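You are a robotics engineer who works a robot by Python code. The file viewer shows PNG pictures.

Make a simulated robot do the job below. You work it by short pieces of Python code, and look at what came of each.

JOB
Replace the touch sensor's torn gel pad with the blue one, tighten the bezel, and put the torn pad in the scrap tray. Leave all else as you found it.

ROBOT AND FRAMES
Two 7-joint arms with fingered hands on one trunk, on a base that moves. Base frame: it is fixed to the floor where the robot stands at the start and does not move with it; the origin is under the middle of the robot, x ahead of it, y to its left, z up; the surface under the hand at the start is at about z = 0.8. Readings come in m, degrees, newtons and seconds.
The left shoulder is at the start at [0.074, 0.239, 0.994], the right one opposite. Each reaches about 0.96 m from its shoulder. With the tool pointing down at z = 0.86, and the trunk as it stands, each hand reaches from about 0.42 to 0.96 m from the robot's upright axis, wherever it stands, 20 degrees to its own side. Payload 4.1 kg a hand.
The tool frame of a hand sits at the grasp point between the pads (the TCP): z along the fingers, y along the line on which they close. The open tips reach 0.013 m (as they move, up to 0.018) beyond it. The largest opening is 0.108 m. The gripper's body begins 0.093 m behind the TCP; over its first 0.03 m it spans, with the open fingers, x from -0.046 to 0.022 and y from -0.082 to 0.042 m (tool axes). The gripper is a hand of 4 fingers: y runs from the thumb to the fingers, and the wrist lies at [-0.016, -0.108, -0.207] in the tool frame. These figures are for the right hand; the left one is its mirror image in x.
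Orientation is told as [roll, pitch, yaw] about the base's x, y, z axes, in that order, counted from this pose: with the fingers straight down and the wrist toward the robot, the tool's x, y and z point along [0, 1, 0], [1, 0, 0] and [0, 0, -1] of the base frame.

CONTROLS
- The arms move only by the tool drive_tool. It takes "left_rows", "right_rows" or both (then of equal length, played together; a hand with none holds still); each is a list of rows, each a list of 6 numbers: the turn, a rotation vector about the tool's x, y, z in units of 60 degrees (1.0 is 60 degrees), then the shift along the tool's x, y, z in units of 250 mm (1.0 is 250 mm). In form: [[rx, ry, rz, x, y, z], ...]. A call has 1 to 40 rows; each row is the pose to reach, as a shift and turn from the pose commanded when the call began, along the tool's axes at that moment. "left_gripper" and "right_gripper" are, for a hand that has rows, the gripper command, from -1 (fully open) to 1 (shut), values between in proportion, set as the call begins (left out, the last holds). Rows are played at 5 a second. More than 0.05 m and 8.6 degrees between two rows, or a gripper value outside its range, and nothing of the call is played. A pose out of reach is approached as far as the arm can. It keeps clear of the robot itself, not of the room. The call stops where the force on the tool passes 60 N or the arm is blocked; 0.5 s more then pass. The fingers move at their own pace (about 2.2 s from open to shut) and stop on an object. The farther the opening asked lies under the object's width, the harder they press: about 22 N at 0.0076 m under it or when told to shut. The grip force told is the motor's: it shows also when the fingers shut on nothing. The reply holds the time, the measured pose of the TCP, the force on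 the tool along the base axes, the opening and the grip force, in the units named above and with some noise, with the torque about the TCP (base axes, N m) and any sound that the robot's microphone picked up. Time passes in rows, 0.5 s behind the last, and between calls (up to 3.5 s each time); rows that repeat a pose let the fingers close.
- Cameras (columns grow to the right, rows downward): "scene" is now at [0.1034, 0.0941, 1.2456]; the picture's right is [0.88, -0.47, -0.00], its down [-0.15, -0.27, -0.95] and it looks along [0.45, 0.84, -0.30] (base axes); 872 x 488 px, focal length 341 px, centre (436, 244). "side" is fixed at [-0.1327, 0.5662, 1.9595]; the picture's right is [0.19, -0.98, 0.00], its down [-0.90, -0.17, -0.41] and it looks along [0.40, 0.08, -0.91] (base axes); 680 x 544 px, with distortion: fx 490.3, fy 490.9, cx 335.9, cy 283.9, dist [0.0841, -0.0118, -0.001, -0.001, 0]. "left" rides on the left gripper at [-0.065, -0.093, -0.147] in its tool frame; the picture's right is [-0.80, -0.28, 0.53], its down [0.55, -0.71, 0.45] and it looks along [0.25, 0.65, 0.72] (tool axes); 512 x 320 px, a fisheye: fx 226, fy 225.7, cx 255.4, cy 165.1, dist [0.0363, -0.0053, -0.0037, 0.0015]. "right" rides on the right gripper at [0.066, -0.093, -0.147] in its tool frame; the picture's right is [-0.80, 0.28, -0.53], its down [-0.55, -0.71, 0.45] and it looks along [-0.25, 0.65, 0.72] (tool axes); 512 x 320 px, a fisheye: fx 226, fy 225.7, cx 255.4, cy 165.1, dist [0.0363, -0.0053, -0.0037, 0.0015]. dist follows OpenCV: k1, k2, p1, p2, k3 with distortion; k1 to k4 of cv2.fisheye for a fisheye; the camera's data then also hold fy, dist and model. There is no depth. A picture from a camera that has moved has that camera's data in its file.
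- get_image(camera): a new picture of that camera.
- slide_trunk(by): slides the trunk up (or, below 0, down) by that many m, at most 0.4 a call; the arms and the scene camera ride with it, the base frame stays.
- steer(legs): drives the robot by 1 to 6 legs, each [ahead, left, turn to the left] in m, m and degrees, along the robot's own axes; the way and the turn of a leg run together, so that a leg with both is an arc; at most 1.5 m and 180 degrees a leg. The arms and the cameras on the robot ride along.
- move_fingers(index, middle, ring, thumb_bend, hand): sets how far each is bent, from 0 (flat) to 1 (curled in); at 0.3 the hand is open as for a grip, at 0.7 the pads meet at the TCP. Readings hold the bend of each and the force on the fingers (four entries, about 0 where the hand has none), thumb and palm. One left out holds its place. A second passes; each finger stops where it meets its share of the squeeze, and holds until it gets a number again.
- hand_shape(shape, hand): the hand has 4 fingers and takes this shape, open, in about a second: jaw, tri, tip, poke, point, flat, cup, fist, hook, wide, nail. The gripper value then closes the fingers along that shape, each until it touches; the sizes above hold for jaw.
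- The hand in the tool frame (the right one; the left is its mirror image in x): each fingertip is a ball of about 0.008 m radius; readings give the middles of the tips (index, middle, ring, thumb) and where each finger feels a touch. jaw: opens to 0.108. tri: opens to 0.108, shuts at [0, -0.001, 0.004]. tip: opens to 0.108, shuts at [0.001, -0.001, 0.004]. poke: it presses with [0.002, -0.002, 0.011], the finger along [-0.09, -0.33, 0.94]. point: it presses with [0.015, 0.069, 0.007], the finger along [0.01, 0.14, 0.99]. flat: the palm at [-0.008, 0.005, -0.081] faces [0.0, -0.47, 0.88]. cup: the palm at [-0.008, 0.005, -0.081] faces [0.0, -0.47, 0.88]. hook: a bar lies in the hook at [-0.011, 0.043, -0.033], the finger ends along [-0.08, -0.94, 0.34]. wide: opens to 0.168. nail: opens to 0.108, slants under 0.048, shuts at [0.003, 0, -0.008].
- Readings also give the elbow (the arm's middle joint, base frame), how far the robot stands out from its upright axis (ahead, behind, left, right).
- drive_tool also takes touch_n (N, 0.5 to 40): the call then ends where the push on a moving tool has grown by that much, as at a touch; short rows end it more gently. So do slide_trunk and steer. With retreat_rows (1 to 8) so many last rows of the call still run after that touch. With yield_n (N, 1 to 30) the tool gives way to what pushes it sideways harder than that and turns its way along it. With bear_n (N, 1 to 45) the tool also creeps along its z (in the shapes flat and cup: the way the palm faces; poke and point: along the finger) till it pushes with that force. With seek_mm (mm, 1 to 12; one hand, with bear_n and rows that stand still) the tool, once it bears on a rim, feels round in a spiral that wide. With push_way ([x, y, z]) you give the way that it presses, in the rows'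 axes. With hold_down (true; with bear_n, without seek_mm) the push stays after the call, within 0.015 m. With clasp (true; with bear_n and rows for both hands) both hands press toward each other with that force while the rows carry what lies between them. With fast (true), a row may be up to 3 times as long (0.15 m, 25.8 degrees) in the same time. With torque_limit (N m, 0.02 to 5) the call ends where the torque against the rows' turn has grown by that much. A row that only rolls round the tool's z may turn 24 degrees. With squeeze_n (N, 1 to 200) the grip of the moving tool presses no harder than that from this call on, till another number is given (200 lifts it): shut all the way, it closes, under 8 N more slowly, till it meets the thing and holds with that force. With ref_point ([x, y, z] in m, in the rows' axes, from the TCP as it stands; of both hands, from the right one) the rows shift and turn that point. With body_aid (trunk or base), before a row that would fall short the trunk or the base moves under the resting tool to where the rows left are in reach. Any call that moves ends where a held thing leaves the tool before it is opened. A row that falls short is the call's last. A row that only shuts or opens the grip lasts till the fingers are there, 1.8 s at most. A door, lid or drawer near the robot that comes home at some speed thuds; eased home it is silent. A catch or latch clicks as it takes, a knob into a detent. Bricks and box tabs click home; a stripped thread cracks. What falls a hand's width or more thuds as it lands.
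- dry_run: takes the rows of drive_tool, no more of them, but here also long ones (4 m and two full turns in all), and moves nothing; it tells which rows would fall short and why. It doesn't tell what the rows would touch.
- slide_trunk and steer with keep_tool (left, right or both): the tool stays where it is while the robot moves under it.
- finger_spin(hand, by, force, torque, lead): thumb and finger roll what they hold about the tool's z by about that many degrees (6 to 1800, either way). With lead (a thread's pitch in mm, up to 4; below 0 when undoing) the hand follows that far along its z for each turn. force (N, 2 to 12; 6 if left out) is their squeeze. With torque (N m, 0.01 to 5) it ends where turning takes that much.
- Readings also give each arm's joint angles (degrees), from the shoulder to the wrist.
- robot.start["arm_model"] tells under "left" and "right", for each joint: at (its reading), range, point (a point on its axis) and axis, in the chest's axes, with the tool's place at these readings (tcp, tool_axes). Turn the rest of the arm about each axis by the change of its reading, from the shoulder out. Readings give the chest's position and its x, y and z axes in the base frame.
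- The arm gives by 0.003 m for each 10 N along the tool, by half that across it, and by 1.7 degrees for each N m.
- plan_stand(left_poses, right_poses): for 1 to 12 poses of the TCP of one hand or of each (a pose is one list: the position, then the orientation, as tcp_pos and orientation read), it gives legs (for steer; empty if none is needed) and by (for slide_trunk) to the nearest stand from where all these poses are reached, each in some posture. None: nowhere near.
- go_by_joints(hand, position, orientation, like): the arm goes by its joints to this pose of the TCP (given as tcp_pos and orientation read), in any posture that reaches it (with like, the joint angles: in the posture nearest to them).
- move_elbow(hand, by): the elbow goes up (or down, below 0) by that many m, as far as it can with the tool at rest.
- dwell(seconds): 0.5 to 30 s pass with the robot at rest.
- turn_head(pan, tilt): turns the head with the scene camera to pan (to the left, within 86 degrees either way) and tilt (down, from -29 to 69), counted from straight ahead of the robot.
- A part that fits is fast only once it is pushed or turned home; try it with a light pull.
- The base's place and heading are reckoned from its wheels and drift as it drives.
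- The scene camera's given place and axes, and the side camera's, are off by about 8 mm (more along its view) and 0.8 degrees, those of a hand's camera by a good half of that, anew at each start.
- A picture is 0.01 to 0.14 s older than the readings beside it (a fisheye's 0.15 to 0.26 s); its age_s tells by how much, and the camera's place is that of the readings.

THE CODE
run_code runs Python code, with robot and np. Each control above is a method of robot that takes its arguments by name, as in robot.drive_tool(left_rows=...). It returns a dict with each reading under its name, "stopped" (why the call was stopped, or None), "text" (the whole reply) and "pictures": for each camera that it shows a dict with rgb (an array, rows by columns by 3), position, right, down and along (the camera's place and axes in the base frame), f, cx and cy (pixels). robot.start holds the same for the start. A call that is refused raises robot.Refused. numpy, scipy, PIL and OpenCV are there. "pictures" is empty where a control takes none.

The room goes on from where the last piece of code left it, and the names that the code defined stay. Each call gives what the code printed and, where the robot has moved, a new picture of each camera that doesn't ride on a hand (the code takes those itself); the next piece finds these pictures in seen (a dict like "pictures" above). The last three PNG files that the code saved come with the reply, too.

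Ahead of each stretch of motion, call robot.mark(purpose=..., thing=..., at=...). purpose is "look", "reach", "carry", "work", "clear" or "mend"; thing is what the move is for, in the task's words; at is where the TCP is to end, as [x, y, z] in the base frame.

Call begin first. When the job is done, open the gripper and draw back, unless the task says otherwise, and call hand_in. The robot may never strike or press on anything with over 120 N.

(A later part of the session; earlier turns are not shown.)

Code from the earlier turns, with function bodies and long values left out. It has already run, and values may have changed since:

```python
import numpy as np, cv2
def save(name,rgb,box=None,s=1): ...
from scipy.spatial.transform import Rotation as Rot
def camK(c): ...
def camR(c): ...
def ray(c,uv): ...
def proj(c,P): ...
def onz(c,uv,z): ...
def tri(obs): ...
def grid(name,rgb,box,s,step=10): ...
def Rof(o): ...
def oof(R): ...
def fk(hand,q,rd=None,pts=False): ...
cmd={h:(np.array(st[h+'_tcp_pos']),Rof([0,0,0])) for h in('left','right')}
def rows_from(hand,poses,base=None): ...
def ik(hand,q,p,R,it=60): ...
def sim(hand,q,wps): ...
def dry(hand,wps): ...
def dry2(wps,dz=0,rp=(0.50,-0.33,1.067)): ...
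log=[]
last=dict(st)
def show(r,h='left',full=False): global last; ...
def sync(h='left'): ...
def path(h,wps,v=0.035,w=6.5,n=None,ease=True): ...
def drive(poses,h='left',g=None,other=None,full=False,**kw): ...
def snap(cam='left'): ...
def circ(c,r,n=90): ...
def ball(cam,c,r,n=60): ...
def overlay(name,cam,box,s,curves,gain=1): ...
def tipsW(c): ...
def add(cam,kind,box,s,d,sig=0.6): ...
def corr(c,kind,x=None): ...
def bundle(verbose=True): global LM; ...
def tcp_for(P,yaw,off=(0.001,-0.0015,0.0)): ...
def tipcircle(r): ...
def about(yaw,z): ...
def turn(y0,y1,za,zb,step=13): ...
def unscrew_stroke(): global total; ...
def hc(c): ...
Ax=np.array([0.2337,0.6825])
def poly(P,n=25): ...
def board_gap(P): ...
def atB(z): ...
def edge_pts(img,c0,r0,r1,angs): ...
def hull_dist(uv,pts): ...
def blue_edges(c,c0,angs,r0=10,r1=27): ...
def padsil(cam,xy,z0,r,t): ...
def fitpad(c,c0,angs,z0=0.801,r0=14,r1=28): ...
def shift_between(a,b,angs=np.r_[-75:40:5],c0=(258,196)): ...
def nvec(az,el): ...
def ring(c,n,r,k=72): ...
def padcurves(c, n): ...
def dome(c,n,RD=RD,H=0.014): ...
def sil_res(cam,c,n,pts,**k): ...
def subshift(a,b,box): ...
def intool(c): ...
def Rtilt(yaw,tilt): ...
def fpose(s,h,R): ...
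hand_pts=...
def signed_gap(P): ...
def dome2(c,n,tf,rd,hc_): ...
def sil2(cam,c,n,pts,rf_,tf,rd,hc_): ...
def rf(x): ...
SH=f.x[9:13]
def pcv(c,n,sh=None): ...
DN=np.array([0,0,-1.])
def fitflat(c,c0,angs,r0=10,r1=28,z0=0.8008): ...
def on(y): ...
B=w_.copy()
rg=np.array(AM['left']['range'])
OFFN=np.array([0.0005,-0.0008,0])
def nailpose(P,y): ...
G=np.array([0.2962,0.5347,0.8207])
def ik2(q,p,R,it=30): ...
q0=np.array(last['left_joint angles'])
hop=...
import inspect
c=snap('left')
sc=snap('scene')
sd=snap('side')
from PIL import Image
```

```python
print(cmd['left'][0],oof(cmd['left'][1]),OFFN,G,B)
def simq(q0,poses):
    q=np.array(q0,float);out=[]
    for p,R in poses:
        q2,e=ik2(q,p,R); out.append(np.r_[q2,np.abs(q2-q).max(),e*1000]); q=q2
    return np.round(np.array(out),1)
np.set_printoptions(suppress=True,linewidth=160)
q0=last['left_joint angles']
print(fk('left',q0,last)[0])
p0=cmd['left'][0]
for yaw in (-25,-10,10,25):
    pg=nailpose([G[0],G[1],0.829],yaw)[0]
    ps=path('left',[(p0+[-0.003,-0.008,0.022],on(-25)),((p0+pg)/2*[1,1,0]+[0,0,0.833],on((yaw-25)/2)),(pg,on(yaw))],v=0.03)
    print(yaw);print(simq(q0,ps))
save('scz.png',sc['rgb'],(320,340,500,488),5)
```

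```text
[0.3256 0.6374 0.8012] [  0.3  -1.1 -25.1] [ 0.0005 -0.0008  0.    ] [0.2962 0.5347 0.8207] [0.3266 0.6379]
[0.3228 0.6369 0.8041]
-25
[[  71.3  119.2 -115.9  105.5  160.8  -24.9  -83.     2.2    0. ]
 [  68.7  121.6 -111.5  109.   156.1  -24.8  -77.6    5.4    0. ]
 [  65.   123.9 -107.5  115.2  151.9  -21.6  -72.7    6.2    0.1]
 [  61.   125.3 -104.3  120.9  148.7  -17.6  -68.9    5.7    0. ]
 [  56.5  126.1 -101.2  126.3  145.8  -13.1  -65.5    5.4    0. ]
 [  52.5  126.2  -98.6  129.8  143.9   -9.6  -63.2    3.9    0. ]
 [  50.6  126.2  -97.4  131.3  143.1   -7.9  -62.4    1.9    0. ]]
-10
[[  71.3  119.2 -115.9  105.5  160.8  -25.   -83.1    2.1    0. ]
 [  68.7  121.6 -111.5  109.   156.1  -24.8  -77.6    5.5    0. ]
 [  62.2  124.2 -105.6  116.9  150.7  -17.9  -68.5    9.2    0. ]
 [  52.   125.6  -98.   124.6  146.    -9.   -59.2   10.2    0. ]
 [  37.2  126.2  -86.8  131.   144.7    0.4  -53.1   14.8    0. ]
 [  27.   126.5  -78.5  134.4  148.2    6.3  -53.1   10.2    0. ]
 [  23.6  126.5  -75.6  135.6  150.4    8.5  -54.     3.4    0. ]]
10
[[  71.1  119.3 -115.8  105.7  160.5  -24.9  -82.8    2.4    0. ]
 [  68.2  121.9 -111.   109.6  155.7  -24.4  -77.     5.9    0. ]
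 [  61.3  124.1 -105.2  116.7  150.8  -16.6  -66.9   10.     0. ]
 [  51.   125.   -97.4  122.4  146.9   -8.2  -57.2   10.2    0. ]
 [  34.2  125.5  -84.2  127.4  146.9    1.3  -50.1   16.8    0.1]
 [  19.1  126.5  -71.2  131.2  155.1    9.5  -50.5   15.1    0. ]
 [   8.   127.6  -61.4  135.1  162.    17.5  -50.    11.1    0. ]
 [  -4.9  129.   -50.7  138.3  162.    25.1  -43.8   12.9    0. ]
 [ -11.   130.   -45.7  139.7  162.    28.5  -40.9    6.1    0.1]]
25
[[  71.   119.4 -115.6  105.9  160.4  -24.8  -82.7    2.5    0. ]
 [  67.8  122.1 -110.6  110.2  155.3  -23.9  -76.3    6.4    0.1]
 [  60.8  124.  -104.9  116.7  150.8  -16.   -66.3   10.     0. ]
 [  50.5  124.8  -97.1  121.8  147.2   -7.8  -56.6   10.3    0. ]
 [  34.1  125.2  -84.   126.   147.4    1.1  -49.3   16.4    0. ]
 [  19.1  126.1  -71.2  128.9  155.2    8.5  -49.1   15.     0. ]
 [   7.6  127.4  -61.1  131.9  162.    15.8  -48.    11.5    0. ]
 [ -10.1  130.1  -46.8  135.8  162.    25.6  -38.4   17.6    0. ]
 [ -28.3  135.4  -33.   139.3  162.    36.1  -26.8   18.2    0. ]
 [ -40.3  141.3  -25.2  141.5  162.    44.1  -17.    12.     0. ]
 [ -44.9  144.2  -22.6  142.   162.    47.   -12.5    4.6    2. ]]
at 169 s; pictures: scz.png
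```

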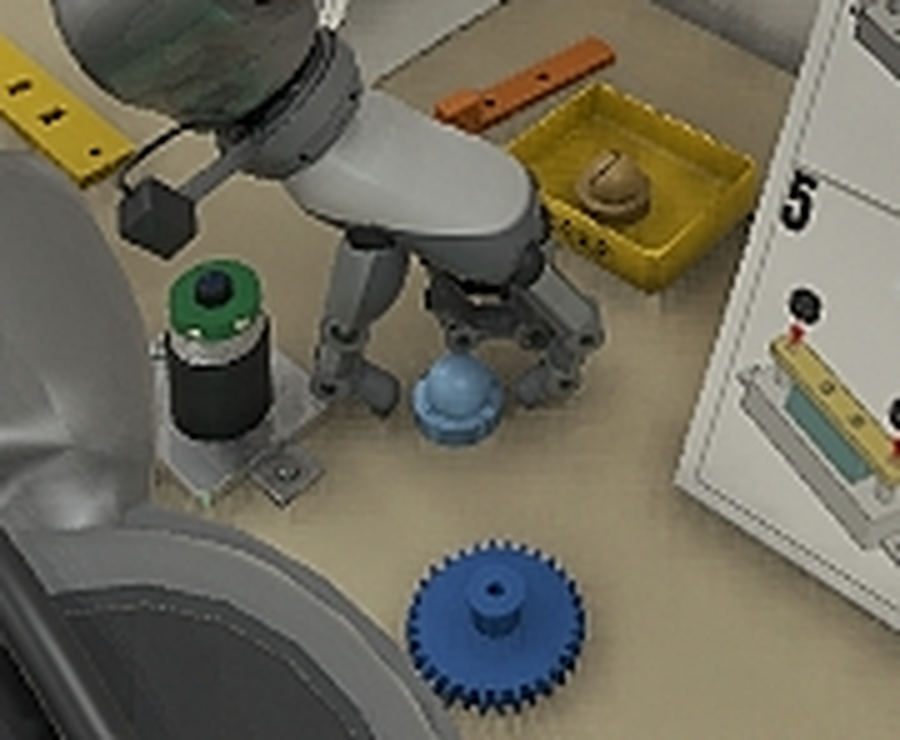

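```python
h=hc(c)
print(onz(h,(350,101.3),0.8207), onz(corr(sc,'scene'),(320+495/5-.5,340+590/5-.5),0.8207))
overlay('o.png',h,np.array([300,70,410,160]),8,[circ([G[0],G[1],0.8207],0.011),circ([G[0],G[1],0.808],0.036)],gain=1.5)
print(fitflat(c,(258,196),np.r_[-80:50:5],14,28))
for r in log[-14:]:
    print(r['clock'],r['left_tcp_pos'],r['left_orientation'],r['left_gripper_width'],r['left_gripper_force'],r['left_fingertips'][0],r['left_fingertips'][3],r['left_touch'] if 'left_touch' in r else None,(r['stopped'] or '')[:60])
```

```text
[0.2953 0.5356 0.8207] [0.2951 0.5343 0.8207]
(array([0.3254, 0.6379]), array([ 0.0003, -0.0004,  0.0004]), np.float64(0.174197688326086))
137.3 [0.6245, 0.2521, 1.1193] [0.2, -1.1, -28.6] 0.0 5.2 [-0.0042, 0.0058, -0.0086] [-0.0026, -0.0058, -0.0086] None 
141.3 [0.4568, 0.3545, 0.8732] [5.0, -1.2, -52.0] 0.1043 0.1 [0.0, 0.061, 0.0025] [0.0067, -0.0612, 0.0019] None 
143.6 [0.4539, 0.358, 0.8342] [5.0, -1.2, -52.0] 0.1043 0.0 [0.0, 0.061, 0.0025] [0.0067, -0.0612, 0.0019] None 
147.2 [0.4333, 0.2935, 0.8452] [5.1, -1.1, -51.9] 0.1043 0.1 [-0.0003, 0.0628, 0.0025] [0.0067, -0.0612, 0.0019] None 
149.4 [0.4817, 0.2369, 0.8222] [0.3, 0.1, -66.9] 0.0457 0.1 [-0.0011, 0.0296, -0.007] [0.0022, -0.0301, -0.0082] None 
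152.0 [0.4771, 0.2386, 0.8014] [0.0, -0.7, -66.9] 0.0482 0.1 [0.0003, 0.0324, -0.0085] [0.0017, -0.0331, -0.0096] None stopped in row 9 (left hand): the force on the tool changed 
153.2 [0.4769, 0.2381, 0.8014] [0.1, -0.7, -66.9] 0.0488 0.0 [0.0003, 0.031, -0.0074] [0.0017, -0.0331, -0.0096] [[-0.0041, 0.0305, 0.0016], None, None, [-0.0026, -0.0295, 0.0013]] 
155.3 [0.4767, 0.2392, 0.8004] [0.1, -0.7, -66.9] 0.036 5.1 [-0.002, 0.0235, -0.0087] [0.0006, -0.0261, -0.009] [[-0.0017, 0.0185, -0.0048], None, None, [-0.0018, -0.0215, -0.0041]] 
158.1 [0.4248, 0.3442, 0.8033] [-0.2, -0.9, -65.8] 0.0349 4.8 [-0.002, 0.0235, -0.0087] [0.0006, -0.0261, -0.009] [[-0.0007, 0.0187, -0.0079], None, None, [-0.0002, -0.0213, -0.0079]] 
163.0 [0.3257, 0.6359, 0.8079] [-0.1, -0.4, -55.3] 0.0309 5.2 [-0.0025, 0.0209, -0.0066] [0.001, -0.0255, -0.0094] [[-0.0008, 0.017, -0.0066], None, None, [0.0051, -0.0214, -0.0019]] 
163.8 [0.326, 0.6353, 0.8077] [0.0, -0.3, -55.0] 0.032 5.1 [-0.0015, 0.023, -0.0064] [0.001, -0.0255, -0.0094] [[-0.0013, 0.0173, -0.0064], None, None, [0.0027, -0.0213, -0.0017]] 
166.4 [0.3264, 0.635, 0.8076] [-0.1, -0.4, -55.0] 0.0485 0.0 [-0.0005, 0.0325, -0.008] [0.0017, -0.0316, -0.0089] None 
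168.2 [0.3269, 0.6372, 0.8032] [0.3, -1.1, -25.1] 0.0485 0.0 [-0.0005, 0.0325, -0.008] [0.0017, -0.0316, -0.0089] None 
169.3 [0.3256, 0.6374, 0.8012] [0.3, -1.1, -25.1] 0.0489 0.1 [-0.0005, 0.0325, -0.008] [0.0017, -0.0316, -0.0089] [None, None, None, [-0.0025, -0.0293, 0.0018]] stopped in row 3 (left hand): the force on the tool changed
at 169 s; pictures: o.png
```

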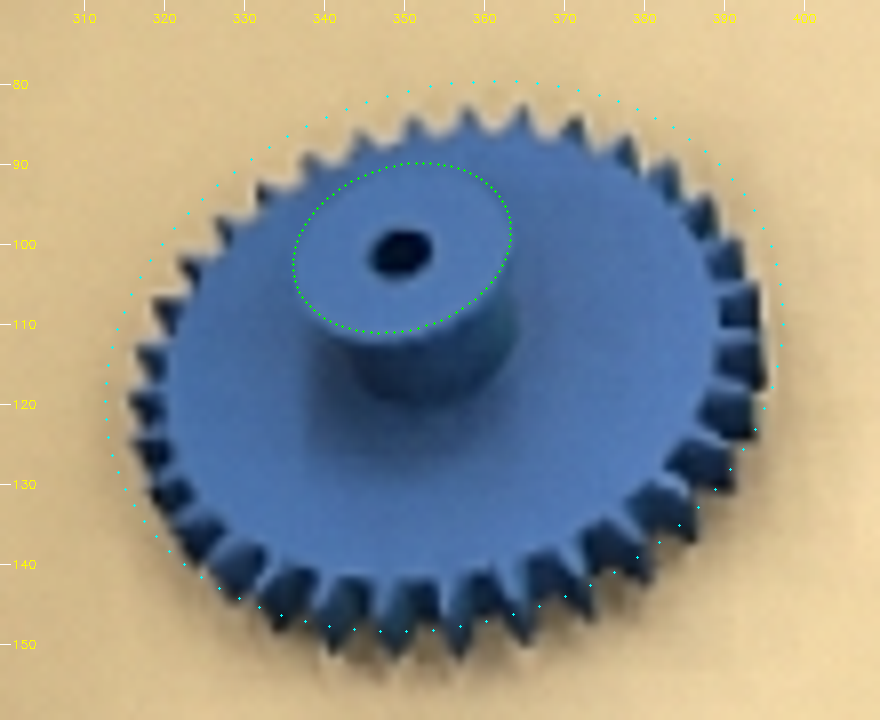

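```python
G=np.array([0.2957,0.5350,0.8207])
robot.mark(purpose="reach",thing="blue gel pad",at=[0.3256,0.6374,0.8005])
r=drive([cmd['left']]*4,bear_n=5)
r=drive([cmd['left']]*8,g=1,squeeze_n=5,bear_n=5)
print(r['left_touch'])
cp=snap('left')
save('l.png',cp['rgb'],(200,130,320,270),6)
print(fitflat(cp,(258,196),np.r_[-80:50:5],14,28))
```

```text
t 170.2 stopped: None
   tcp_pos [0.3257, 0.6372, 0.8012]
   orientation [0.3, -1.0, -25.1]
   wrist_force [-0.1, 0.7, 6.1]
   wrist_torque [0.05, 0.16, 0.01]
   gripper_width 0.0479
   gripper_force 0.0
   finger forces [0.5, 0.0, 0.0, 0.0, 5.3, 0.1]
   fingertips [[-0.0005, 0.0325, -0.008], [0.0087, -0.004, -0.05], [0.0268, -0.0082, -0.0602], [0.0017, -0.0316, -0.0089]]
   elbow [0.0391, 0.598, 1.2718]
   joint angles [72.1, 118.6, -117.7, 104.9, 162.4, -24.6, -85.2]
  * left_mean force [-0.29, 0.46, 3.84]
  * left_touch [[-0.004, 0.0299, 0.0006], None, None, [-0.0026, -0.0294, 0.0007]]
  * right_mean force [0.02, 0.13, 0.01]
  * left joints allow a turn about the tool's z of [160.0, -20.0]
t 172.3 stopped: None
   tcp_pos [0.3258, 0.637, 0.8007]
   orientation [0.2, -1.1, -25.1]
   wrist_force [0.9, 1.5, 5.2]
   wrist_torque [-0.02, 0.05, 0.0]
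   gripper_width 0.0361
   gripper_force 4.7
   finger forces [5.4, 0.1, 0.0, 0.0, 8.0, 0.1]
   fingertips [[-0.0004, 0.0236, -0.0077], [0.0099, -0.0036, -0.0613], [0.0267, -0.0062, -0.0692], [0.0012, -0.0257, -0.01]]
   elbow [0.0391, 0.598, 1.2718]
   joint angles [72.4, 118.6, -118.0, 104.7, 162.9, -24.7, -85.7]
  * left_mean force [0.16, 0.38, 4.54]
  * left_touch [[-0.0014, 0.0198, -0.0062], None, None, [-0.001, -0.0205, -0.0052]]
  * right_mean force [-0.02, 0.01, 0.16]
  * left joints allow a turn about the tool's z of [160.0, -20.0]
[[-0.0014, 0.0198, -0.0062], None, None, [-0.001, -0.0205, -0.0052]]
(array([0.3248, 0.6378]), array([ 0.0003, -0.0012, -0.0001]), np.float64(0.15893115136593422))
at 172 s; pictures: scene, side, l.png
```

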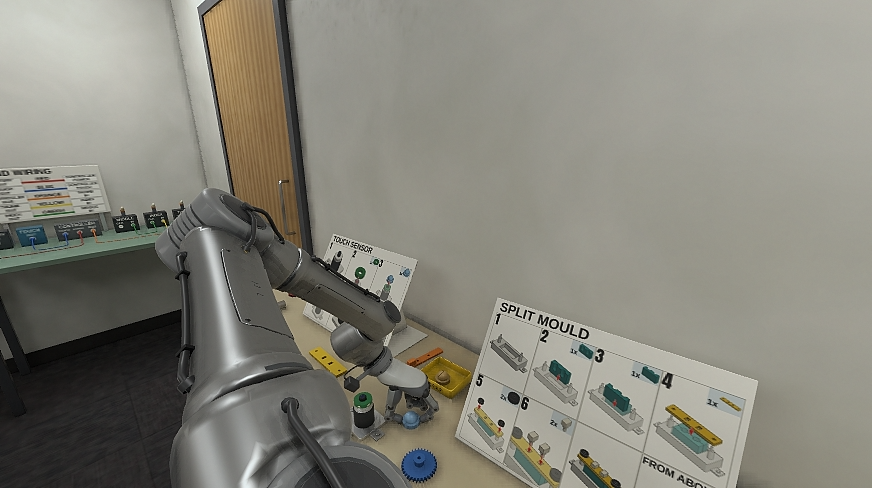

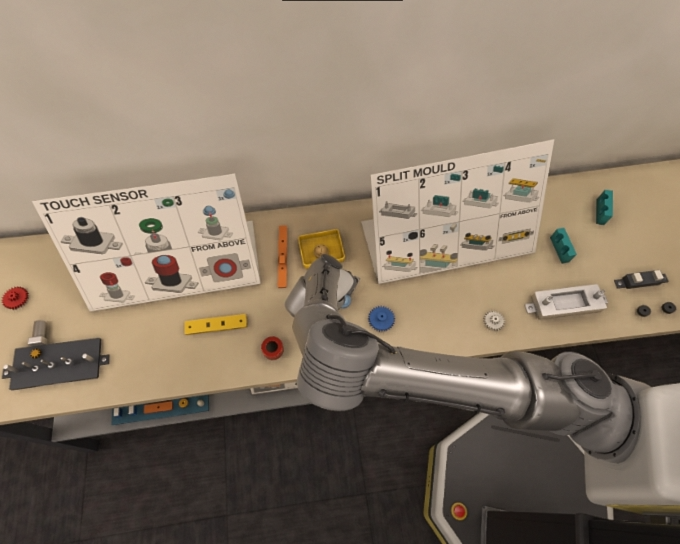

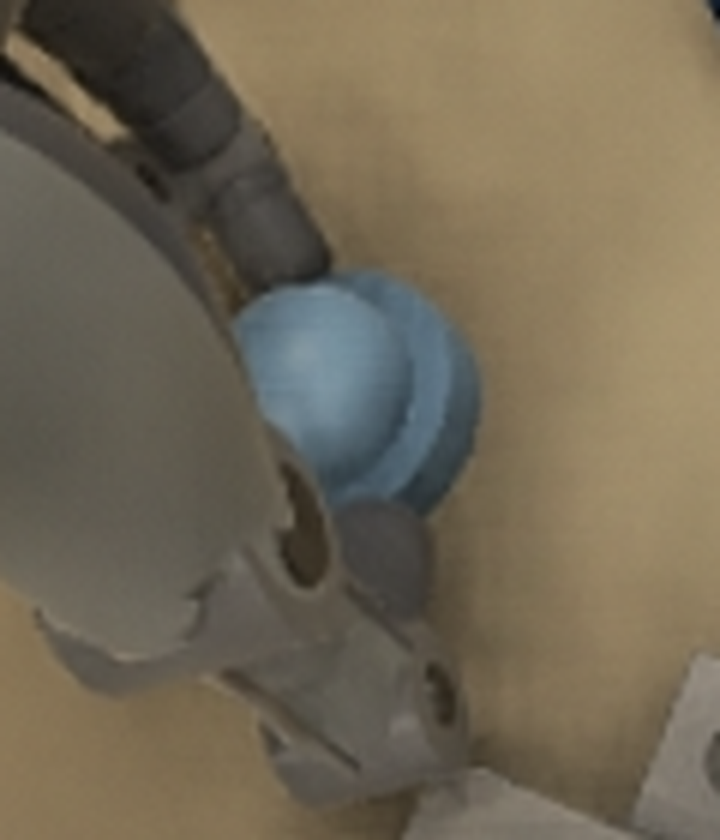

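```python
p0,R0=cmd['left']
d=G[:2]-np.array([0.3248,0.6378])
prof=[(0,0.8065),(0.03,0.816),(0.17,0.826),(0.42,0.8315),(0.70,0.8325),(0.91,0.831),(0.99,0.8275),(1,0.8235),(1,0.8212)]
ps=[(np.r_[p0[:2]+k*d,z],R0) for k,z in prof]
print(robot.dry_run(left_rows=rows_from('left',ps))['text'].split('\n')[0])
robot.mark(purpose="mend",thing="blue gel pad",at=[float(x) for x in ps[-1][0]])
r=drive(ps)
print(r['left_touch'])
ch=snap('left')
save('l.png',ch['rgb'],(190,120,340,280),6)
print(shift_between(cp,ch))
```

```text
every row is in reach
t 174.4 stopped: None
   tcp_pos [0.297, 0.5351, 0.8186]
   orientation [0.2, -1.1, -25.1]
   wrist_force [-0.4, 0.0, 4.0]
   wrist_torque [0.01, 0.02, 0.02]
   gripper_width 0.0357
   gripper_force 5.3
   finger forces [4.5, 0.0, 0.1, 0.1, 4.0, 0.0]
   fingertips [[-0.0004, 0.0236, -0.0077], [0.0087, -0.0027, -0.0615], [0.0267, -0.0062, -0.0692], [0.0014, -0.0248, -0.009]]
   elbow [0.0058, 0.5764, 1.3082]
   joint angles [55.4, 125.8, -103.7, 131.9, 136.7, -6.5, -58.5]
  * left_touch [[-0.0014, 0.0187, -0.0085], None, None, [0.0008, -0.0199, -0.0089]]
  * left joints allow a turn about the tool's z of [200.0, 0.0]
[[-0.0014, 0.0187, -0.0085], None, None, [0.0008, -0.0199, -0.0089]]
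[ 0.   0.2  4.4  4.   4.6  3.6  5.1 -2.5 -3.4 -3.1 -3.4 -3.8 -3.5  3.3 -4.7 -4.9 -5.2 -4.9 -5.8  2.4  2.2  2.3  3.2]
at 174 s; pictures: scene, side, l.png
```

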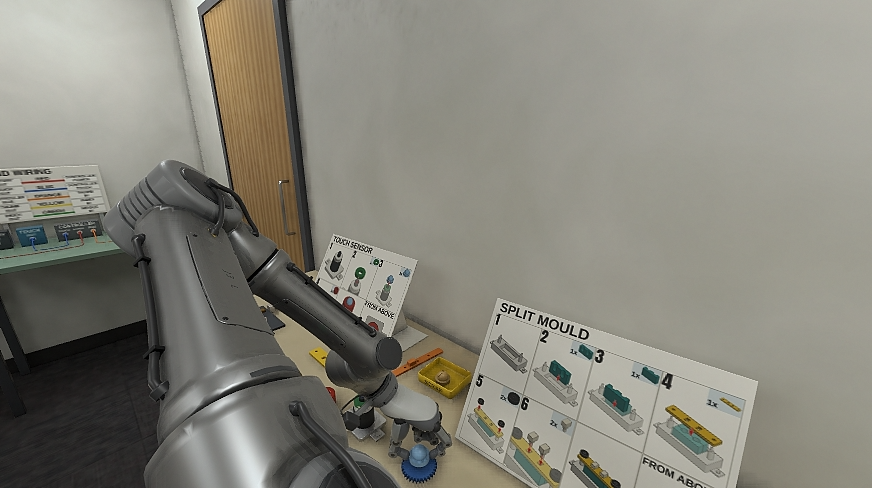

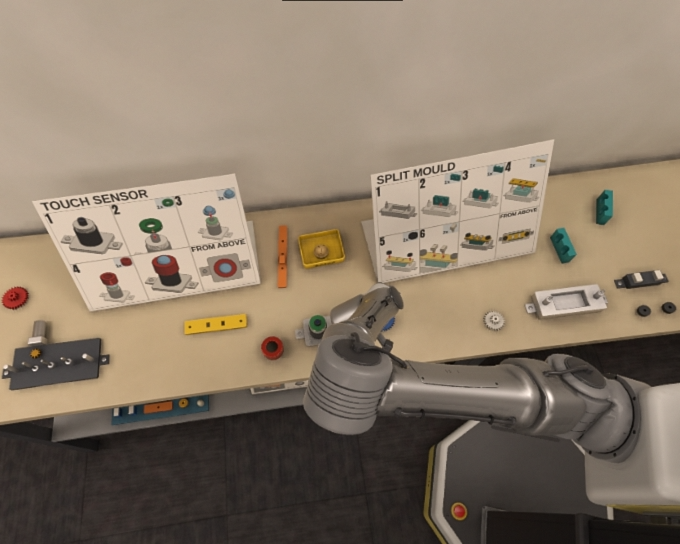

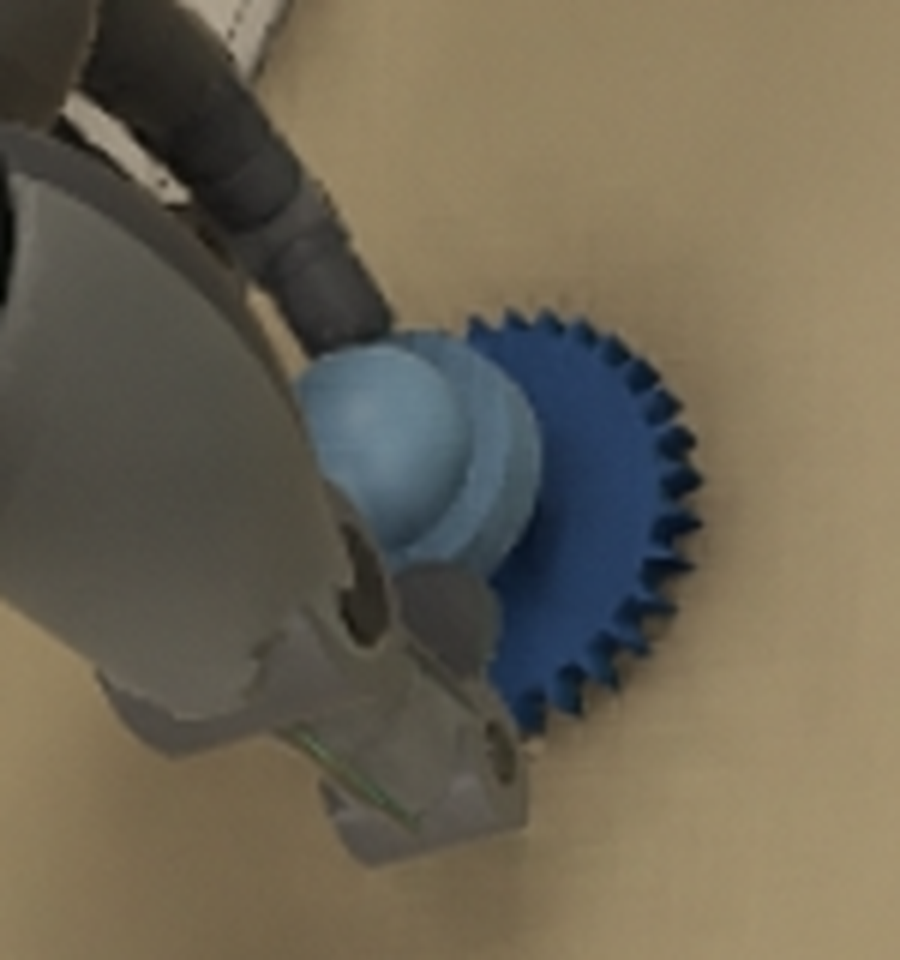

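```python
print(hand_pts.shape); print(np.round(hand_pts,3))
q_now=np.array(last['left_joint angles'])
def track(q,pa,Ra,pb,Rb,n=20):
    from scipy.spatial.transform import Slerp
    sl=Slerp([0,1],Rot.from_matrix([Ra,Rb]))
    for s in np.linspace(0,1,n+1)[1:]:
        q,e=ik2(q,pa+(pb-pa)*s,sl(s).as_matrix())
    return q,e
pn,Rn_=cmd['left']
def jpath(qa,qb):
    out=[]
    for s in np.linspace(0,1,21):
        q=qa+(qb-qa)*s;t,Rt,P,_=fk('left',q,last,pts=True);H=t+hand_pts@Rt.T
        out.append(np.r_[t,oof(Rt),H[:,2].min(),board_gap(H).min(),P[3],P[5]])
    return np.array(out)
for za,zb in ((0.90,0.90),(0.96,0.92)):
    qa,e=track(q_now,pn,Rn_,np.array([0.29,0.56,za]),Rof([0,0,-25]))
    qb,e2=ik2([-40,50,40,134,81,-71,-21],np.array([0.296,0.536,zb]),Rof([0,0,-10]),it=100)
    print(np.round(qa),e,np.round(qb),e2)
    print(np.round(jpath(qa,qb),3))
```

```text
(12, 3)
[[ 0.051  0.044 -0.07 ]
 [ 0.036  0.044 -0.04 ]
 [ 0.051 -0.02  -0.07 ]
 [ 0.051 -0.06  -0.14 ]
 [ 0.051  0.    -0.14 ]
 [ 0.008  0.06   0.004]
 [ 0.     0.069  0.004]
 [ 0.008  0.069 -0.04 ]
 [ 0.016 -0.06   0.003]
 [ 0.02  -0.07  -0.04 ]
 [-0.065 -0.093 -0.147]
 [ 0.076 -0.108 -0.18 ]]
[  75.  132. -104.  120.  143.  -45.  -79.] 6.0949962705235614e-05 [-41.  57.  51. 132.  97. -77. -28.] 6.691456654656368e-05
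[[  0.29    0.56    0.9    -0.002  -0.006 -25.001   0.896   0.101  -0.042   0.568   1.292   0.23    0.656   1.105]
 [  0.307   0.551   0.906   0.702   3.239 -30.16    0.899   0.097  -0.014   0.574   1.301   0.265   0.644   1.116]
 [  0.324   0.537   0.907   0.763   6.044 -35.212   0.897   0.09    0.013   0.58    1.303   0.298   0.627   1.121]
 [  0.339   0.519   0.905   0.32    8.281 -40.097   0.893   0.083   0.039   0.585   1.301   0.329   0.607   1.122]
 [  0.354   0.499   0.9    -0.471   9.866 -44.718   0.887   0.077   0.063   0.591   1.293   0.357   0.586   1.118]
 [  0.366   0.478   0.894  -1.448  10.765 -48.946   0.88    0.071   0.084   0.596   1.281   0.38    0.563   1.111]
 [  0.376   0.455   0.887  -2.461  10.989 -52.637   0.873   0.064   0.102   0.601   1.265   0.398   0.541   1.103]
 [  0.383   0.433   0.88   -3.385  10.595 -55.649   0.867   0.059   0.116   0.605   1.246   0.412   0.521   1.095]
 [  0.39    0.411   0.874  -4.137   9.674 -57.857   0.863   0.056   0.126   0.609   1.223   0.422   0.503   1.087]
 [  0.394   0.393   0.869  -4.675   8.338 -59.162   0.86    0.054   0.131   0.613   1.199   0.428   0.489   1.08 ]
 [  0.398   0.377   0.867  -5.002   6.715 -59.496   0.859   0.054   0.131   0.615   1.173   0.43    0.479   1.075]
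 [  0.4     0.366   0.865  -5.147   4.936 -58.813   0.859   0.055   0.125   0.617   1.147   0.428   0.474   1.071]
 [  0.401   0.361   0.866  -5.157   3.134 -57.094   0.861   0.057   0.115   0.618   1.121   0.423   0.475   1.069]
 [  0.401   0.361   0.868  -5.076   1.439 -54.338   0.861   0.059   0.099   0.617   1.097   0.414   0.481   1.068]
 [  0.4     0.368   0.87   -4.935  -0.028 -50.566   0.863   0.062   0.079   0.614   1.074   0.4     0.492   1.069]
 [  0.395   0.382   0.873  -4.732  -1.155 -45.818   0.865   0.066   0.055   0.61    1.054   0.383   0.508   1.07 ]
 [  0.387   0.403   0.877  -4.427  -1.853 -40.155   0.868   0.072   0.026   0.603   1.037   0.36    0.528   1.073]
 [  0.375   0.43    0.88   -3.936  -2.067 -33.653   0.872   0.074  -0.005   0.595   1.024   0.331   0.55    1.077]
 [  0.356   0.462   0.885  -3.136  -1.786 -26.401   0.877   0.077  -0.039   0.583   1.015   0.297   0.572   1.083]
 [  0.33    0.498   0.891  -1.877  -1.06  -18.491   0.885   0.082  -0.075   0.57    1.011   0.258   0.594   1.092]
 [  0.296   0.536   0.9    -0.001  -0.006 -10.005   0.896   0.093  -0.112   0.553   1.011   0.213   0.613   1.105]]
[ 74. 136. -94. 121. 144. -53. -73.] 1.996630333925727e-08 [-41.  58.  54. 132.  99. -78. -27.] 5.690249661051463e-07
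[[  0.29    0.56    0.96    0.     -0.    -25.      0.956   0.131  -0.065   0.553   1.303   0.23    0.656   1.165]
 [  0.307   0.551   0.964   1.097   3.889 -29.882   0.957   0.125  -0.037   0.561   1.313   0.266   0.641   1.176]
 [  0.324   0.538   0.964   1.514   7.258 -34.676   0.953   0.117  -0.008   0.568   1.318   0.3     0.623   1.181]
 [  0.34    0.522   0.961   1.383   9.985 -39.345   0.946   0.108   0.019   0.575   1.318   0.331   0.602   1.18 ]
 [  0.355   0.504   0.954   0.849  11.989 -43.801   0.938   0.101   0.045   0.581   1.312   0.359   0.581   1.175]
 [  0.367   0.483   0.946   0.069  13.231 -47.918   0.929   0.095   0.068   0.588   1.301   0.382   0.558   1.167]
 [  0.378   0.463   0.937  -0.807  13.723 -51.549   0.92    0.087   0.088   0.594   1.286   0.401   0.537   1.158]
 [  0.386   0.442   0.928  -1.65   13.516 -54.542   0.912   0.08    0.105   0.6     1.267   0.415   0.518   1.148]
 [  0.393   0.422   0.92   -2.368  12.701 -56.762   0.904   0.075   0.116   0.605   1.245   0.425   0.501   1.138]
 [  0.397   0.405   0.913  -2.913  11.392 -58.101   0.899   0.072   0.123   0.61    1.22    0.43    0.488   1.129]
 [  0.401   0.39    0.907  -3.279   9.718 -58.482   0.896   0.07    0.125   0.614   1.194   0.432   0.48    1.121]
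 [  0.402   0.38    0.904  -3.491   7.817 -57.859   0.894   0.07    0.121   0.617   1.168   0.43    0.476   1.115]
 [  0.403   0.375   0.901  -3.591   5.829 -56.209   0.894   0.071   0.112   0.618   1.141   0.424   0.478   1.111]
 [  0.402   0.375   0.901  -3.622   3.891 -53.534   0.895   0.072   0.098   0.619   1.115   0.414   0.484   1.107]
 [  0.4     0.381   0.901  -3.612   2.134 -49.852   0.896   0.075   0.079   0.617   1.091   0.4     0.496   1.105]
 [  0.395   0.394   0.902  -3.562   0.678 -45.201   0.896   0.079   0.056   0.613   1.07    0.382   0.512   1.104]
 [  0.386   0.413   0.904  -3.434  -0.378 -39.642   0.897   0.084   0.028   0.607   1.051   0.359   0.531   1.104]
 [  0.373   0.438   0.906  -3.145  -0.966 -33.251   0.899   0.085  -0.003   0.599   1.037   0.331   0.552   1.105]
 [  0.354   0.467   0.909  -2.576  -1.064 -26.117   0.902   0.088  -0.037   0.588   1.026   0.297   0.574   1.109]
 [  0.329   0.501   0.913  -1.58   -0.708 -18.336   0.907   0.092  -0.073   0.574   1.02    0.257   0.595   1.115]
 [  0.296   0.536   0.92    0.      0.    -10.      0.916   0.103  -0.11    0.558   1.02    0.213   0.613   1.125]]
at 174 s; pictures: none, as the robot has not moved
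```

```python
def dev(J):
    a,b=J[0,:3],J[-1,:3];d=b-a;s=np.clip((J[:,:3]-a)@d/(d@d+1e-9),0,1);return np.linalg.norm(J[:,:3]-a-np.outer(s,d),axis=1).max()
def family(q,p,R,n=40,st_=4):
    out=[]
    for sg in (1,-1):
        qq=q.copy();prev=None
        for i in range(n):
            t,Rt,P,A_=fk('left',qq,last,pts=True);J=np.vstack([np.cross(A_,t-P).T,A_.T]);v=np.linalg.svd(J)[2][-1]
            if prev is None: v=v*sg*np.sign(v[0])
            elif v@prev<0: v=-v
            prev=v;q2=qq+st_*v
            if np.any(q2<rg[:,0]+3) or np.any(q2>rg[:,1]-3): break
            qq,e=ik2(q2,p,R);out.append(qq)
    return [q]+out
res=[]
starts=[]
for ya in (-55,-40,-25,-10):
    for pa in ([0.29,0.54,0.93],[0.26,0.56,0.95]):
        qa,e=track(q_now,pn,Rn_,np.array(pa),Rof([0,0,ya]))
        starts.append((ya,pa,qa,e)); print(ya,pa,np.round(qa),round(e,4))
ends=[]
for yb in (-40,-25,-10,10):
    pb=np.array([0.296,0.536,0.90])
    qb,e2=ik2([-40,50,40,134,81,-71,-21],pb,Rof([0,0,yb]),it=100)
    F=family(qb,pb,Rof([0,0,yb]),st_=8)
    print(yb,len(F),[ (np.round(q).astype(int).tolist(),round(fk('left',q,last,pts=True)[2][3][2],3)) for q in F[::3]])
    ends+= [(yb,q) for q in F[::2]]
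for ya,pa,qa,e in starts:
    for yb,qb in ends:
        J=jpath(qa,qb);res.append((dev(J),J[:,6].min(),J[:,7].min(),ya,pa,yb,np.round(qb).astype(int).tolist()))
res.sort(key=lambda x:x[0])
for x in res[:25]: print(np.round(x[:3],3),*x[3:])
```

```text
-55 [0.29, 0.54, 0.93] [  81.  127. -101.  117.  143.  -67.  -94.] 0.0
-55 [0.26, 0.56, 0.95] [ 81. 132. -99. 116. 144. -73. -96.] 0.0
-40 [0.29, 0.54, 0.93] [ 77. 131. -99. 121. 144. -58. -84.] 0.0001
-40 [0.26, 0.56, 0.95] [ 78. 136. -98. 119. 145. -64. -87.] 0.0
-25 [0.29, 0.54, 0.93] [ 73. 135. -97. 125. 143. -46. -73.] 0.0001
-25 [0.26, 0.56, 0.95] [ 74. 140. -97. 123. 144. -53. -77.] 0.0001
-10 [0.29, 0.54, 0.93] [ 65. 138. -94. 130. 141. -34. -61.] 0.0001
-10 [0.26, 0.56, 0.95] [ 68. 143. -95. 128. 143. -41. -65.] 0.0001
-40 10 [([-35, 64, 47, 122, 113, -89, -56], np.float64(1.034)), ([-23, 54, 49, 123, 107, -104, -51], np.float64(0.954)), ([-44, 71, 47, 121, 117, -79, -60], np.float64(1.09)), ([-59, 80, 51, 120, 125, -67, -67], np.float64(1.168))]
-25 11 [([-38, 60, 50, 127, 106, -82, -43], np.float64(1.023)), ([-25, 51, 52, 128, 101, -99, -39], np.float64(0.943)), ([-43, 64, 50, 127, 108, -77, -44], np.float64(1.052)), ([-57, 73, 52, 125, 115, -63, -50], np.float64(1.135))]
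-10 11 [([-41, 57, 51, 132, 97, -77, -28], np.float64(1.011)), ([-27, 47, 53, 133, 93, -94, -27], np.float64(0.931)), ([-14, 38, 57, 133, 89, -111, -27], np.float64(0.868)), ([-55, 66, 51, 131, 102, -61, -31], np.float64(1.099))]
10 11 [([-42, 52, 49, 139, 81, -74, -6], np.float64(0.993)), ([-28, 43, 52, 140, 79, -91, -9], np.float64(0.912)), ([-15, 34, 56, 140, 76, -108, -12], np.float64(0.851)), ([-56, 62, 49, 139, 83, -57, -4], np.float64(1.083))]
[0.118 0.866 0.054] -55 [0.26, 0.56, 0.95] -40 [-54, 77, 49, 120, 122, -71, -64]
[0.123 0.868 0.058] -40 [0.26, 0.56, 0.95] -40 [-54, 77, 49, 120, 122, -71, -64]
[0.128 0.869 0.063] -25 [0.26, 0.56, 0.95] -40 [-54, 77, 49, 120, 122, -71, -64]
[0.13  0.859 0.05 ] -55 [0.29, 0.54, 0.93] -40 [-54, 77, 49, 120, 122, -71, -64]
[0.131 0.874 0.051] -55 [0.26, 0.56, 0.95] -40 [-44, 71, 47, 121, 117, -79, -60]
[0.133 0.851 0.056] -55 [0.26, 0.56, 0.95] -25 [-62, 76, 53, 125, 118, -59, -52]
[0.135 0.862 0.056] -40 [0.29, 0.54, 0.93] -40 [-54, 77, 49, 120, 122, -71, -64]
[0.135 0.869 0.068] -10 [0.26, 0.56, 0.95] -40 [-54, 77, 49, 120, 122, -71, -64]
[0.136 0.877 0.056] -40 [0.26, 0.56, 0.95] -40 [-44, 71, 47, 121, 117, -79, -60]
[0.138 0.853 0.062] -40 [0.26, 0.56, 0.95] -25 [-62, 76, 53, 125, 118, -59, -52]
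[0.14  0.863 0.061] -25 [0.29, 0.54, 0.93] -40 [-54, 77, 49, 120, 122, -71, -64]
[0.141 0.878 0.061] -25 [0.26, 0.56, 0.95] -40 [-44, 71, 47, 121, 117, -79, -60]
[0.144 0.86  0.053] -55 [0.26, 0.56, 0.95] -25 [-52, 70, 51, 126, 112, -68, -48]
[0.144 0.869 0.047] -55 [0.29, 0.54, 0.93] -40 [-44, 71, 47, 121, 117, -79, -60]
[0.144 0.855 0.068] -25 [0.26, 0.56, 0.95] -25 [-62, 76, 53, 125, 118, -59, -52]
[0.145 0.845 0.053] -55 [0.29, 0.54, 0.93] -25 [-62, 76, 53, 125, 118, -59, -52]
[0.146 0.886 0.048] -55 [0.26, 0.56, 0.95] -40 [-35, 64, 47, 122, 113, -89, -56]
[0.147 0.862 0.067] -10 [0.29, 0.54, 0.93] -40 [-54, 77, 49, 120, 122, -71, -64]
[0.148 0.879 0.066] -10 [0.26, 0.56, 0.95] -40 [-44, 71, 47, 121, 117, -79, -60]
[0.148 0.871 0.053] -40 [0.29, 0.54, 0.93] -40 [-44, 71, 47, 121, 117, -79, -60]
[0.148 0.863 0.059] -40 [0.26, 0.56, 0.95] -25 [-52, 70, 51, 126, 112, -68, -48]
[0.15  0.847 0.059] -40 [0.29, 0.54, 0.93] -25 [-62, 76, 53, 125, 118, -59, -52]
[0.151 0.888 0.053] -40 [0.26, 0.56, 0.95] -40 [-35, 64, 47, 122, 113, -89, -56]
[0.152 0.855 0.074] -10 [0.26, 0.56, 0.95] -25 [-62, 76, 53, 125, 118, -59, -52]
[0.154 0.873 0.059] -25 [0.29, 0.54, 0.93] -40 [-44, 71, 47, 121, 117, -79, -60]
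at 174 s; pictures: none, as the robot has not moved
```

```python
sync(); p0,R0=cmd['left']
robot.mark(purpose="clear",thing="blue gel pad",at=[0.26,0.56,0.96])
still=[(p0+[0,0,0.0008],R0)]*4
up=path('left',[(p0+[0,0,0.03],oof(R0)),(p0+[-0.008,0.006,0.07],[0,0,-25]),([0.26,0.56,0.96],[0,0,-25])],v=0.025)
r=drive(still+up,g=0.08)
c=snap('left');save('l.png',c['rgb'],None,2)
qa=np.array(r['left_joint angles'])
qb,e=ik2([-50,70,50,125,115,-70,-52],np.array([0.285,0.54,0.925]),Rof([0,0,-25]),it=100)
J=jpath(qa,qb);print(np.round(qb),dev(J),J[:,6].min(),J[:,7].min());print(np.round(J[::2],3))
```

```text
t 179.4 stopped: None
   tcp_pos [0.2555, 0.5429, 0.962]
   orientation [-0.1, -1.4, -49.8]
   wrist_force [0.6, 0.4, -0.1]
   wrist_torque [-0.01, 0.06, -0.02]
   gripper_width 0.05
   gripper_force 0.2
   finger forces [0.1, 0.0, 0.0, 0.1, 0.1, 0.0]
   fingertips [[-0.0002, 0.0314, -0.0067], [0.0093, -0.0041, -0.0511], [0.0265, -0.008, -0.0595], [0.0024, -0.0331, -0.0079]]
   elbow [-0.0989, 0.5334, 1.3106]
   joint angles [73.1, 142.8, -93.9, 126.7, 144.9, -53.1, -74.1]
  * left joints allow a turn about the tool's z of [150.0, -20.0]
[-47.  74.  51. 118. 124. -85. -70.] 0.1405138714621995 0.9019069883642636 0.07483748075759214
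[[  0.253   0.541   0.965   0.053   0.843   0.487   0.96    0.17   -0.101   0.531   1.309   0.191   0.638   1.169]
 [  0.28    0.539   0.977   5.486   6.253  -9.446   0.966   0.159  -0.048   0.544   1.336   0.253   0.622   1.194]
 [  0.309   0.523   0.975   7.378  10.902 -19.348   0.959   0.143   0.004   0.558   1.342   0.312   0.596   1.197]
 [  0.335   0.498   0.963   6.502  13.659 -28.772   0.945   0.121   0.05    0.573   1.33    0.36    0.568   1.185]
 [  0.354   0.469   0.946   4.052  13.991 -36.842   0.93    0.099   0.084   0.587   1.302   0.394   0.542   1.165]
 [  0.365   0.444   0.93    1.258  12.095 -42.526   0.918   0.084   0.101   0.601   1.263   0.413   0.526   1.144]
 [  0.369   0.429   0.917  -1.046   8.757 -45.087   0.91    0.077   0.1     0.612   1.22    0.417   0.523   1.126]
 [  0.366   0.43    0.91   -2.503   5.017 -44.29    0.905   0.075   0.08    0.619   1.178   0.407   0.538   1.114]
 [  0.354   0.449   0.909  -2.981   1.874 -40.327   0.902   0.079   0.043   0.62    1.143   0.38    0.568   1.109]
 [  0.328   0.487   0.913  -2.283   0.078 -33.681   0.906   0.094  -0.009   0.614   1.121   0.334   0.61    1.112]
 [  0.285   0.54    0.925   0.     -0.    -25.      0.92    0.142  -0.07    0.598   1.114   0.268   0.655   1.128]]
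at 179 s; pictures: scene, side, l.png
```

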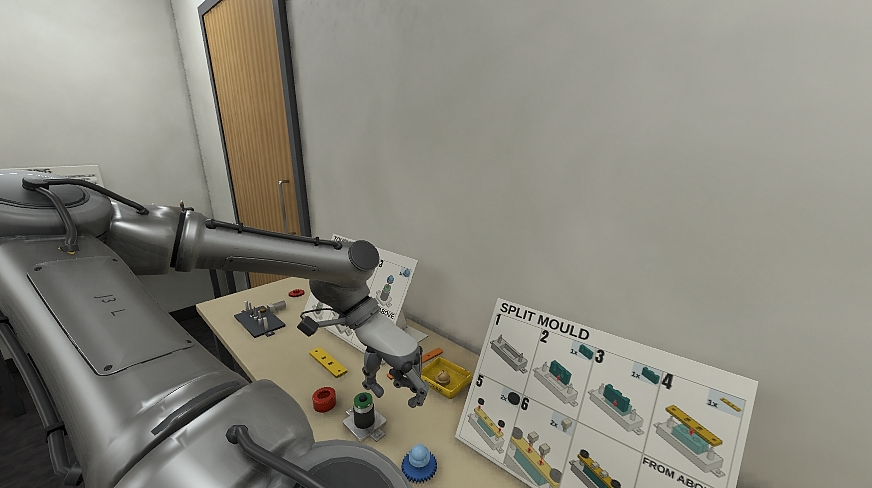

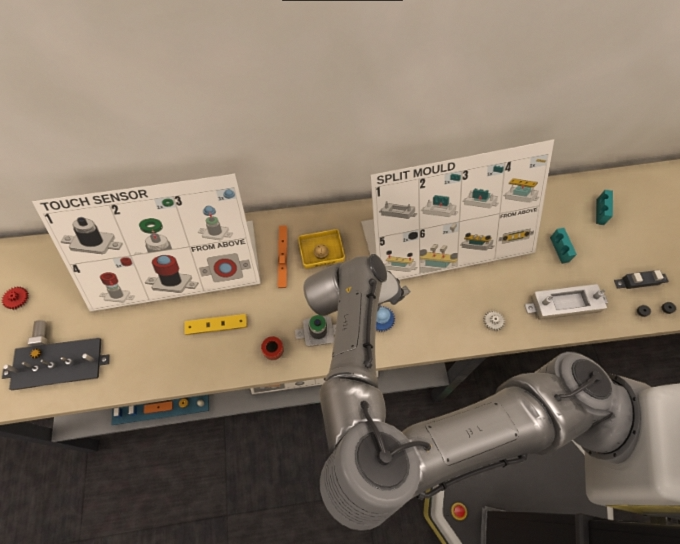

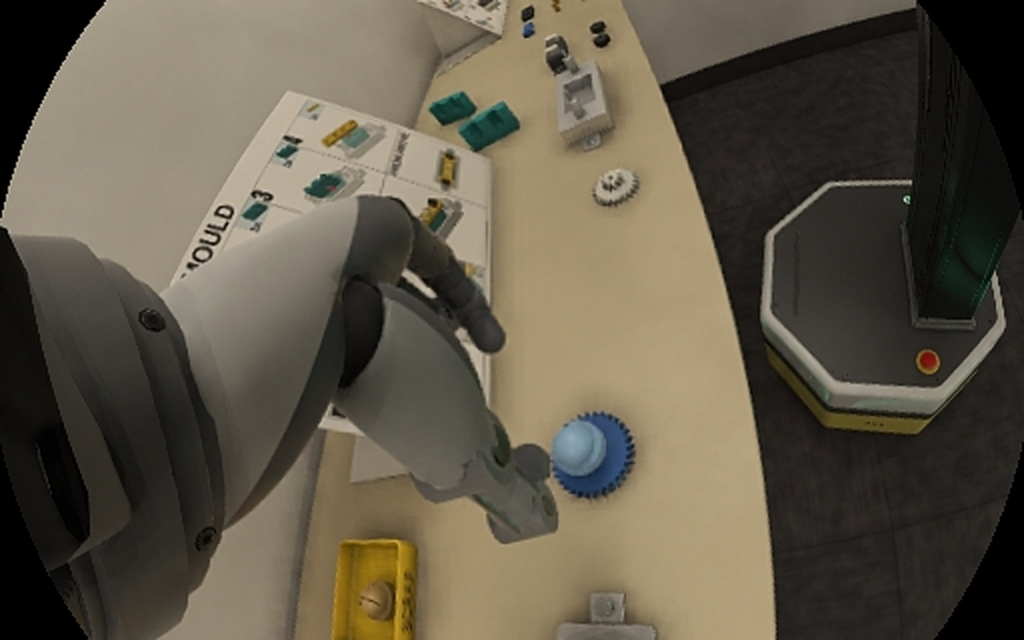

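```python
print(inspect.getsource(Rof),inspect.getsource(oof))
R0=np.array([[0,1,0],[1,0,0],[0,0,-1.]]).T
sync()
import builtins,types
used={}
for n_,f_ in list(globals().items()):
    if isinstance(f_,types.FunctionType) and f_.__globals__ is globals():
        for nm in f_.__code__.co_names:
            if nm in globals() and not isinstance(globals()[nm],(types.FunctionType,types.ModuleType,type)): used.setdefault(nm,[]).append(n_)
print(used)
print(oof(fk('left',last['left_joint angles'],last)[1]),oof(cmd['left'][1]))
qa=np.array(last['left_joint angles'])
for yb in (-25,-10,5):
  for like in ([-50,70,50,125,115,-70,-52],[-41,57,51,132,97,-77,-28]):
    qb,e=ik2(like,np.array([0.29,0.538,0.92]),Rof([0,0,yb]),it=100)
    J=jpath(qa,qb);print(yb,np.round(qb),round(dev(J),3),J[:,6].min().round(3),J[:,7].min().round(3),J[-1,10].round(3))
```

```text
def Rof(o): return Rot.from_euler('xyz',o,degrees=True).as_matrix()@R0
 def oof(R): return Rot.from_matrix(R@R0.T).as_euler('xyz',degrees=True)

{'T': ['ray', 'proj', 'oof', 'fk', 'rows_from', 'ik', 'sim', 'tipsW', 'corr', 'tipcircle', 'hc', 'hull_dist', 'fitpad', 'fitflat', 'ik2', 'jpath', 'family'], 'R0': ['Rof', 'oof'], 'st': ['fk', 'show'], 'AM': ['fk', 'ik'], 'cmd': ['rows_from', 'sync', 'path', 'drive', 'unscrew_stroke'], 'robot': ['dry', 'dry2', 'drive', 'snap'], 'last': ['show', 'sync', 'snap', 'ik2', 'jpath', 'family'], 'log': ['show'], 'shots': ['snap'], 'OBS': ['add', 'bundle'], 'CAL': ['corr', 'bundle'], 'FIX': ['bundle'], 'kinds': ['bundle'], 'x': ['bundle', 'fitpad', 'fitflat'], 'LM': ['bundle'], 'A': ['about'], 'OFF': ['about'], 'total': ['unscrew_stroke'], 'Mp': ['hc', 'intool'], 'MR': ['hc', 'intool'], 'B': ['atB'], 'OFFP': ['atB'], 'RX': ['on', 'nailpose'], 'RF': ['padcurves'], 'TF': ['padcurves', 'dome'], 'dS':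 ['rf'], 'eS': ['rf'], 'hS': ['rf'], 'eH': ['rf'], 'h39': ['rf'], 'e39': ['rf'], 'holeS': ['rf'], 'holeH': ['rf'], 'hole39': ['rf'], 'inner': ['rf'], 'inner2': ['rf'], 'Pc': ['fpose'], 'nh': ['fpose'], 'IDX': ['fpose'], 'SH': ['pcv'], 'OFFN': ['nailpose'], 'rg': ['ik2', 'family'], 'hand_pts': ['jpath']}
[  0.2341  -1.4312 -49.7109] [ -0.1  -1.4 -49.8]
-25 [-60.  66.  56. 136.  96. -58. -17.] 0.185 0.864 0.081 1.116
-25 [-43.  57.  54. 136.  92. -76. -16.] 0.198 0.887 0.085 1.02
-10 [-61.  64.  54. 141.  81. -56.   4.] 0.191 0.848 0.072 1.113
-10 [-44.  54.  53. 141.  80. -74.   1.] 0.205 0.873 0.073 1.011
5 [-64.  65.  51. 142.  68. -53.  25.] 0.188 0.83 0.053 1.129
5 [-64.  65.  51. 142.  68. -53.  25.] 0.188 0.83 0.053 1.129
at 179 s; pictures: none, as the robot has not moved
```

```python
for yb,pb in ((-50,[0.285,0.54,0.925]),(-40,[0.28,0.545,0.93]),(-35,[0.28,0.545,0.93]),(-30,[0.28,0.55,0.93])):
  for like in ([-50,70,50,125,115,-70,-52],[-42,64,51,128,105,-80,-40]):
    qb,e=ik2(like,np.array(pb),Rof([0,0,yb]),it=100)
    J=jpath(qa,qb);print(yb,np.round(qb),round(dev(J),3),J[:,6].min().round(3),J[:,7].min().round(3),J[-1,10].round(3))
print(SH,DN)
save('scz.png',seen['scene']['rgb'],(380,430,460,488),10)
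```

```text
-50 [-54.  70.  56. 127. 114. -72. -46.] 0.168 0.888 0.083 1.113
-50 [-42.  63.  55. 127. 110. -82. -42.] 0.178 0.904 0.081 1.05
-40 [-57.  67.  59. 129. 110. -68. -37.] 0.185 0.884 0.087 1.114
-40 [-45.  61.  57. 130. 105. -79. -33.] 0.194 0.901 0.085 1.046
-35 [-58.  66.  59. 131. 107. -65. -31.] 0.19 0.88 0.089 1.115
-35 [-46.  60.  58. 132. 102. -77. -28.] 0.199 0.897 0.087 1.045
-30 [-59.  65.  59. 132. 103. -63. -26.] 0.197 0.876 0.087 1.116
-30 [-46.  59.  58. 133.  99. -76. -24.] 0.205 0.894 0.086 1.043
[0.019  0.0091 0.0137 0.0122] [ 0.  0. -1.]
at 179 s; pictures: scz.png
```

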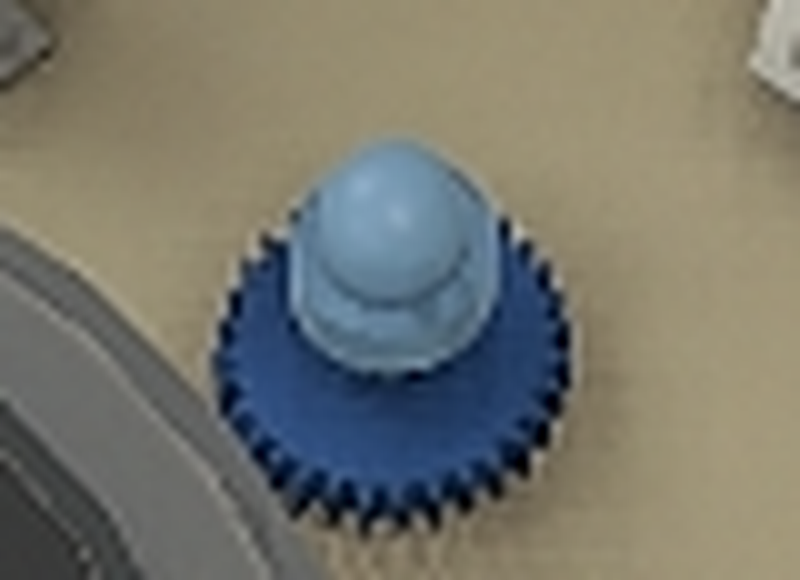

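```python
robot.mark(purpose="reach",thing="blue gel pad",at=[0.296,0.536,0.828])
try:
    r=robot.go_by_joints(hand='left',position=[0.285,0.54,0.925],orientation=[0,0,-50],like=[-48,66,55,127,112,-77,-44])
    show(r);sync()
    r=robot.hand_shape(shape='tri',hand='left');show(r)
except robot.Refused as e_:
    print('refused',e_)
c=snap('left');save('l.png',c['rgb'],None,2)
```

```text
t 183.7 stopped: None
   tcp_pos [0.2853, 0.5399, 0.9246]
   orientation [0.0, -0.1, -49.8]
   wrist_force [-0.6, 0.2, -0.2]
   wrist_torque [0.0, -0.01, -0.03]
   gripper_width 0.05
   gripper_force 0.1
   finger forces [0.0, 0.1, 0.0, 0.0, 0.1, 0.0]
   fingertips [[-0.0002, 0.0314, -0.0067], [0.0093, -0.0041, -0.0511], [0.0265, -0.008, -0.0595], [0.0024, -0.0331, -0.0079]]
   elbow [-0.1078, 0.5758, 1.068]
   joint angles [-46.9, 65.0, 56.4, 127.8, 111.5, -78.7, -42.8]
t 184.6 stopped: None
   tcp_pos [0.2856, 0.5395, 0.9246]
   orientation [0.0, -0.1, -49.9]
   wrist_force [0.0, 0.3, -0.3]
   wrist_torque [0.0, -0.02, 0.0]
   gripper_width 0.1043
   gripper_force 0.2
   finger forces [0.0, 0.0, 0.1, 0.0, 0.0, 0.0]
   fingertips [[-0.0086, 0.0571, 0.0046], [0.0095, 0.0571, 0.0052], [0.0265, -0.008, -0.0595], [0.0072, -0.0601, 0.002]]
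   elbow [-0.1078, 0.5758, 1.068]
   joint angles [-46.8, 65.0, 56.3, 127.8, 111.6, -78.7, -42.9]
at 185 s; pictures: scene, side, l.png
```

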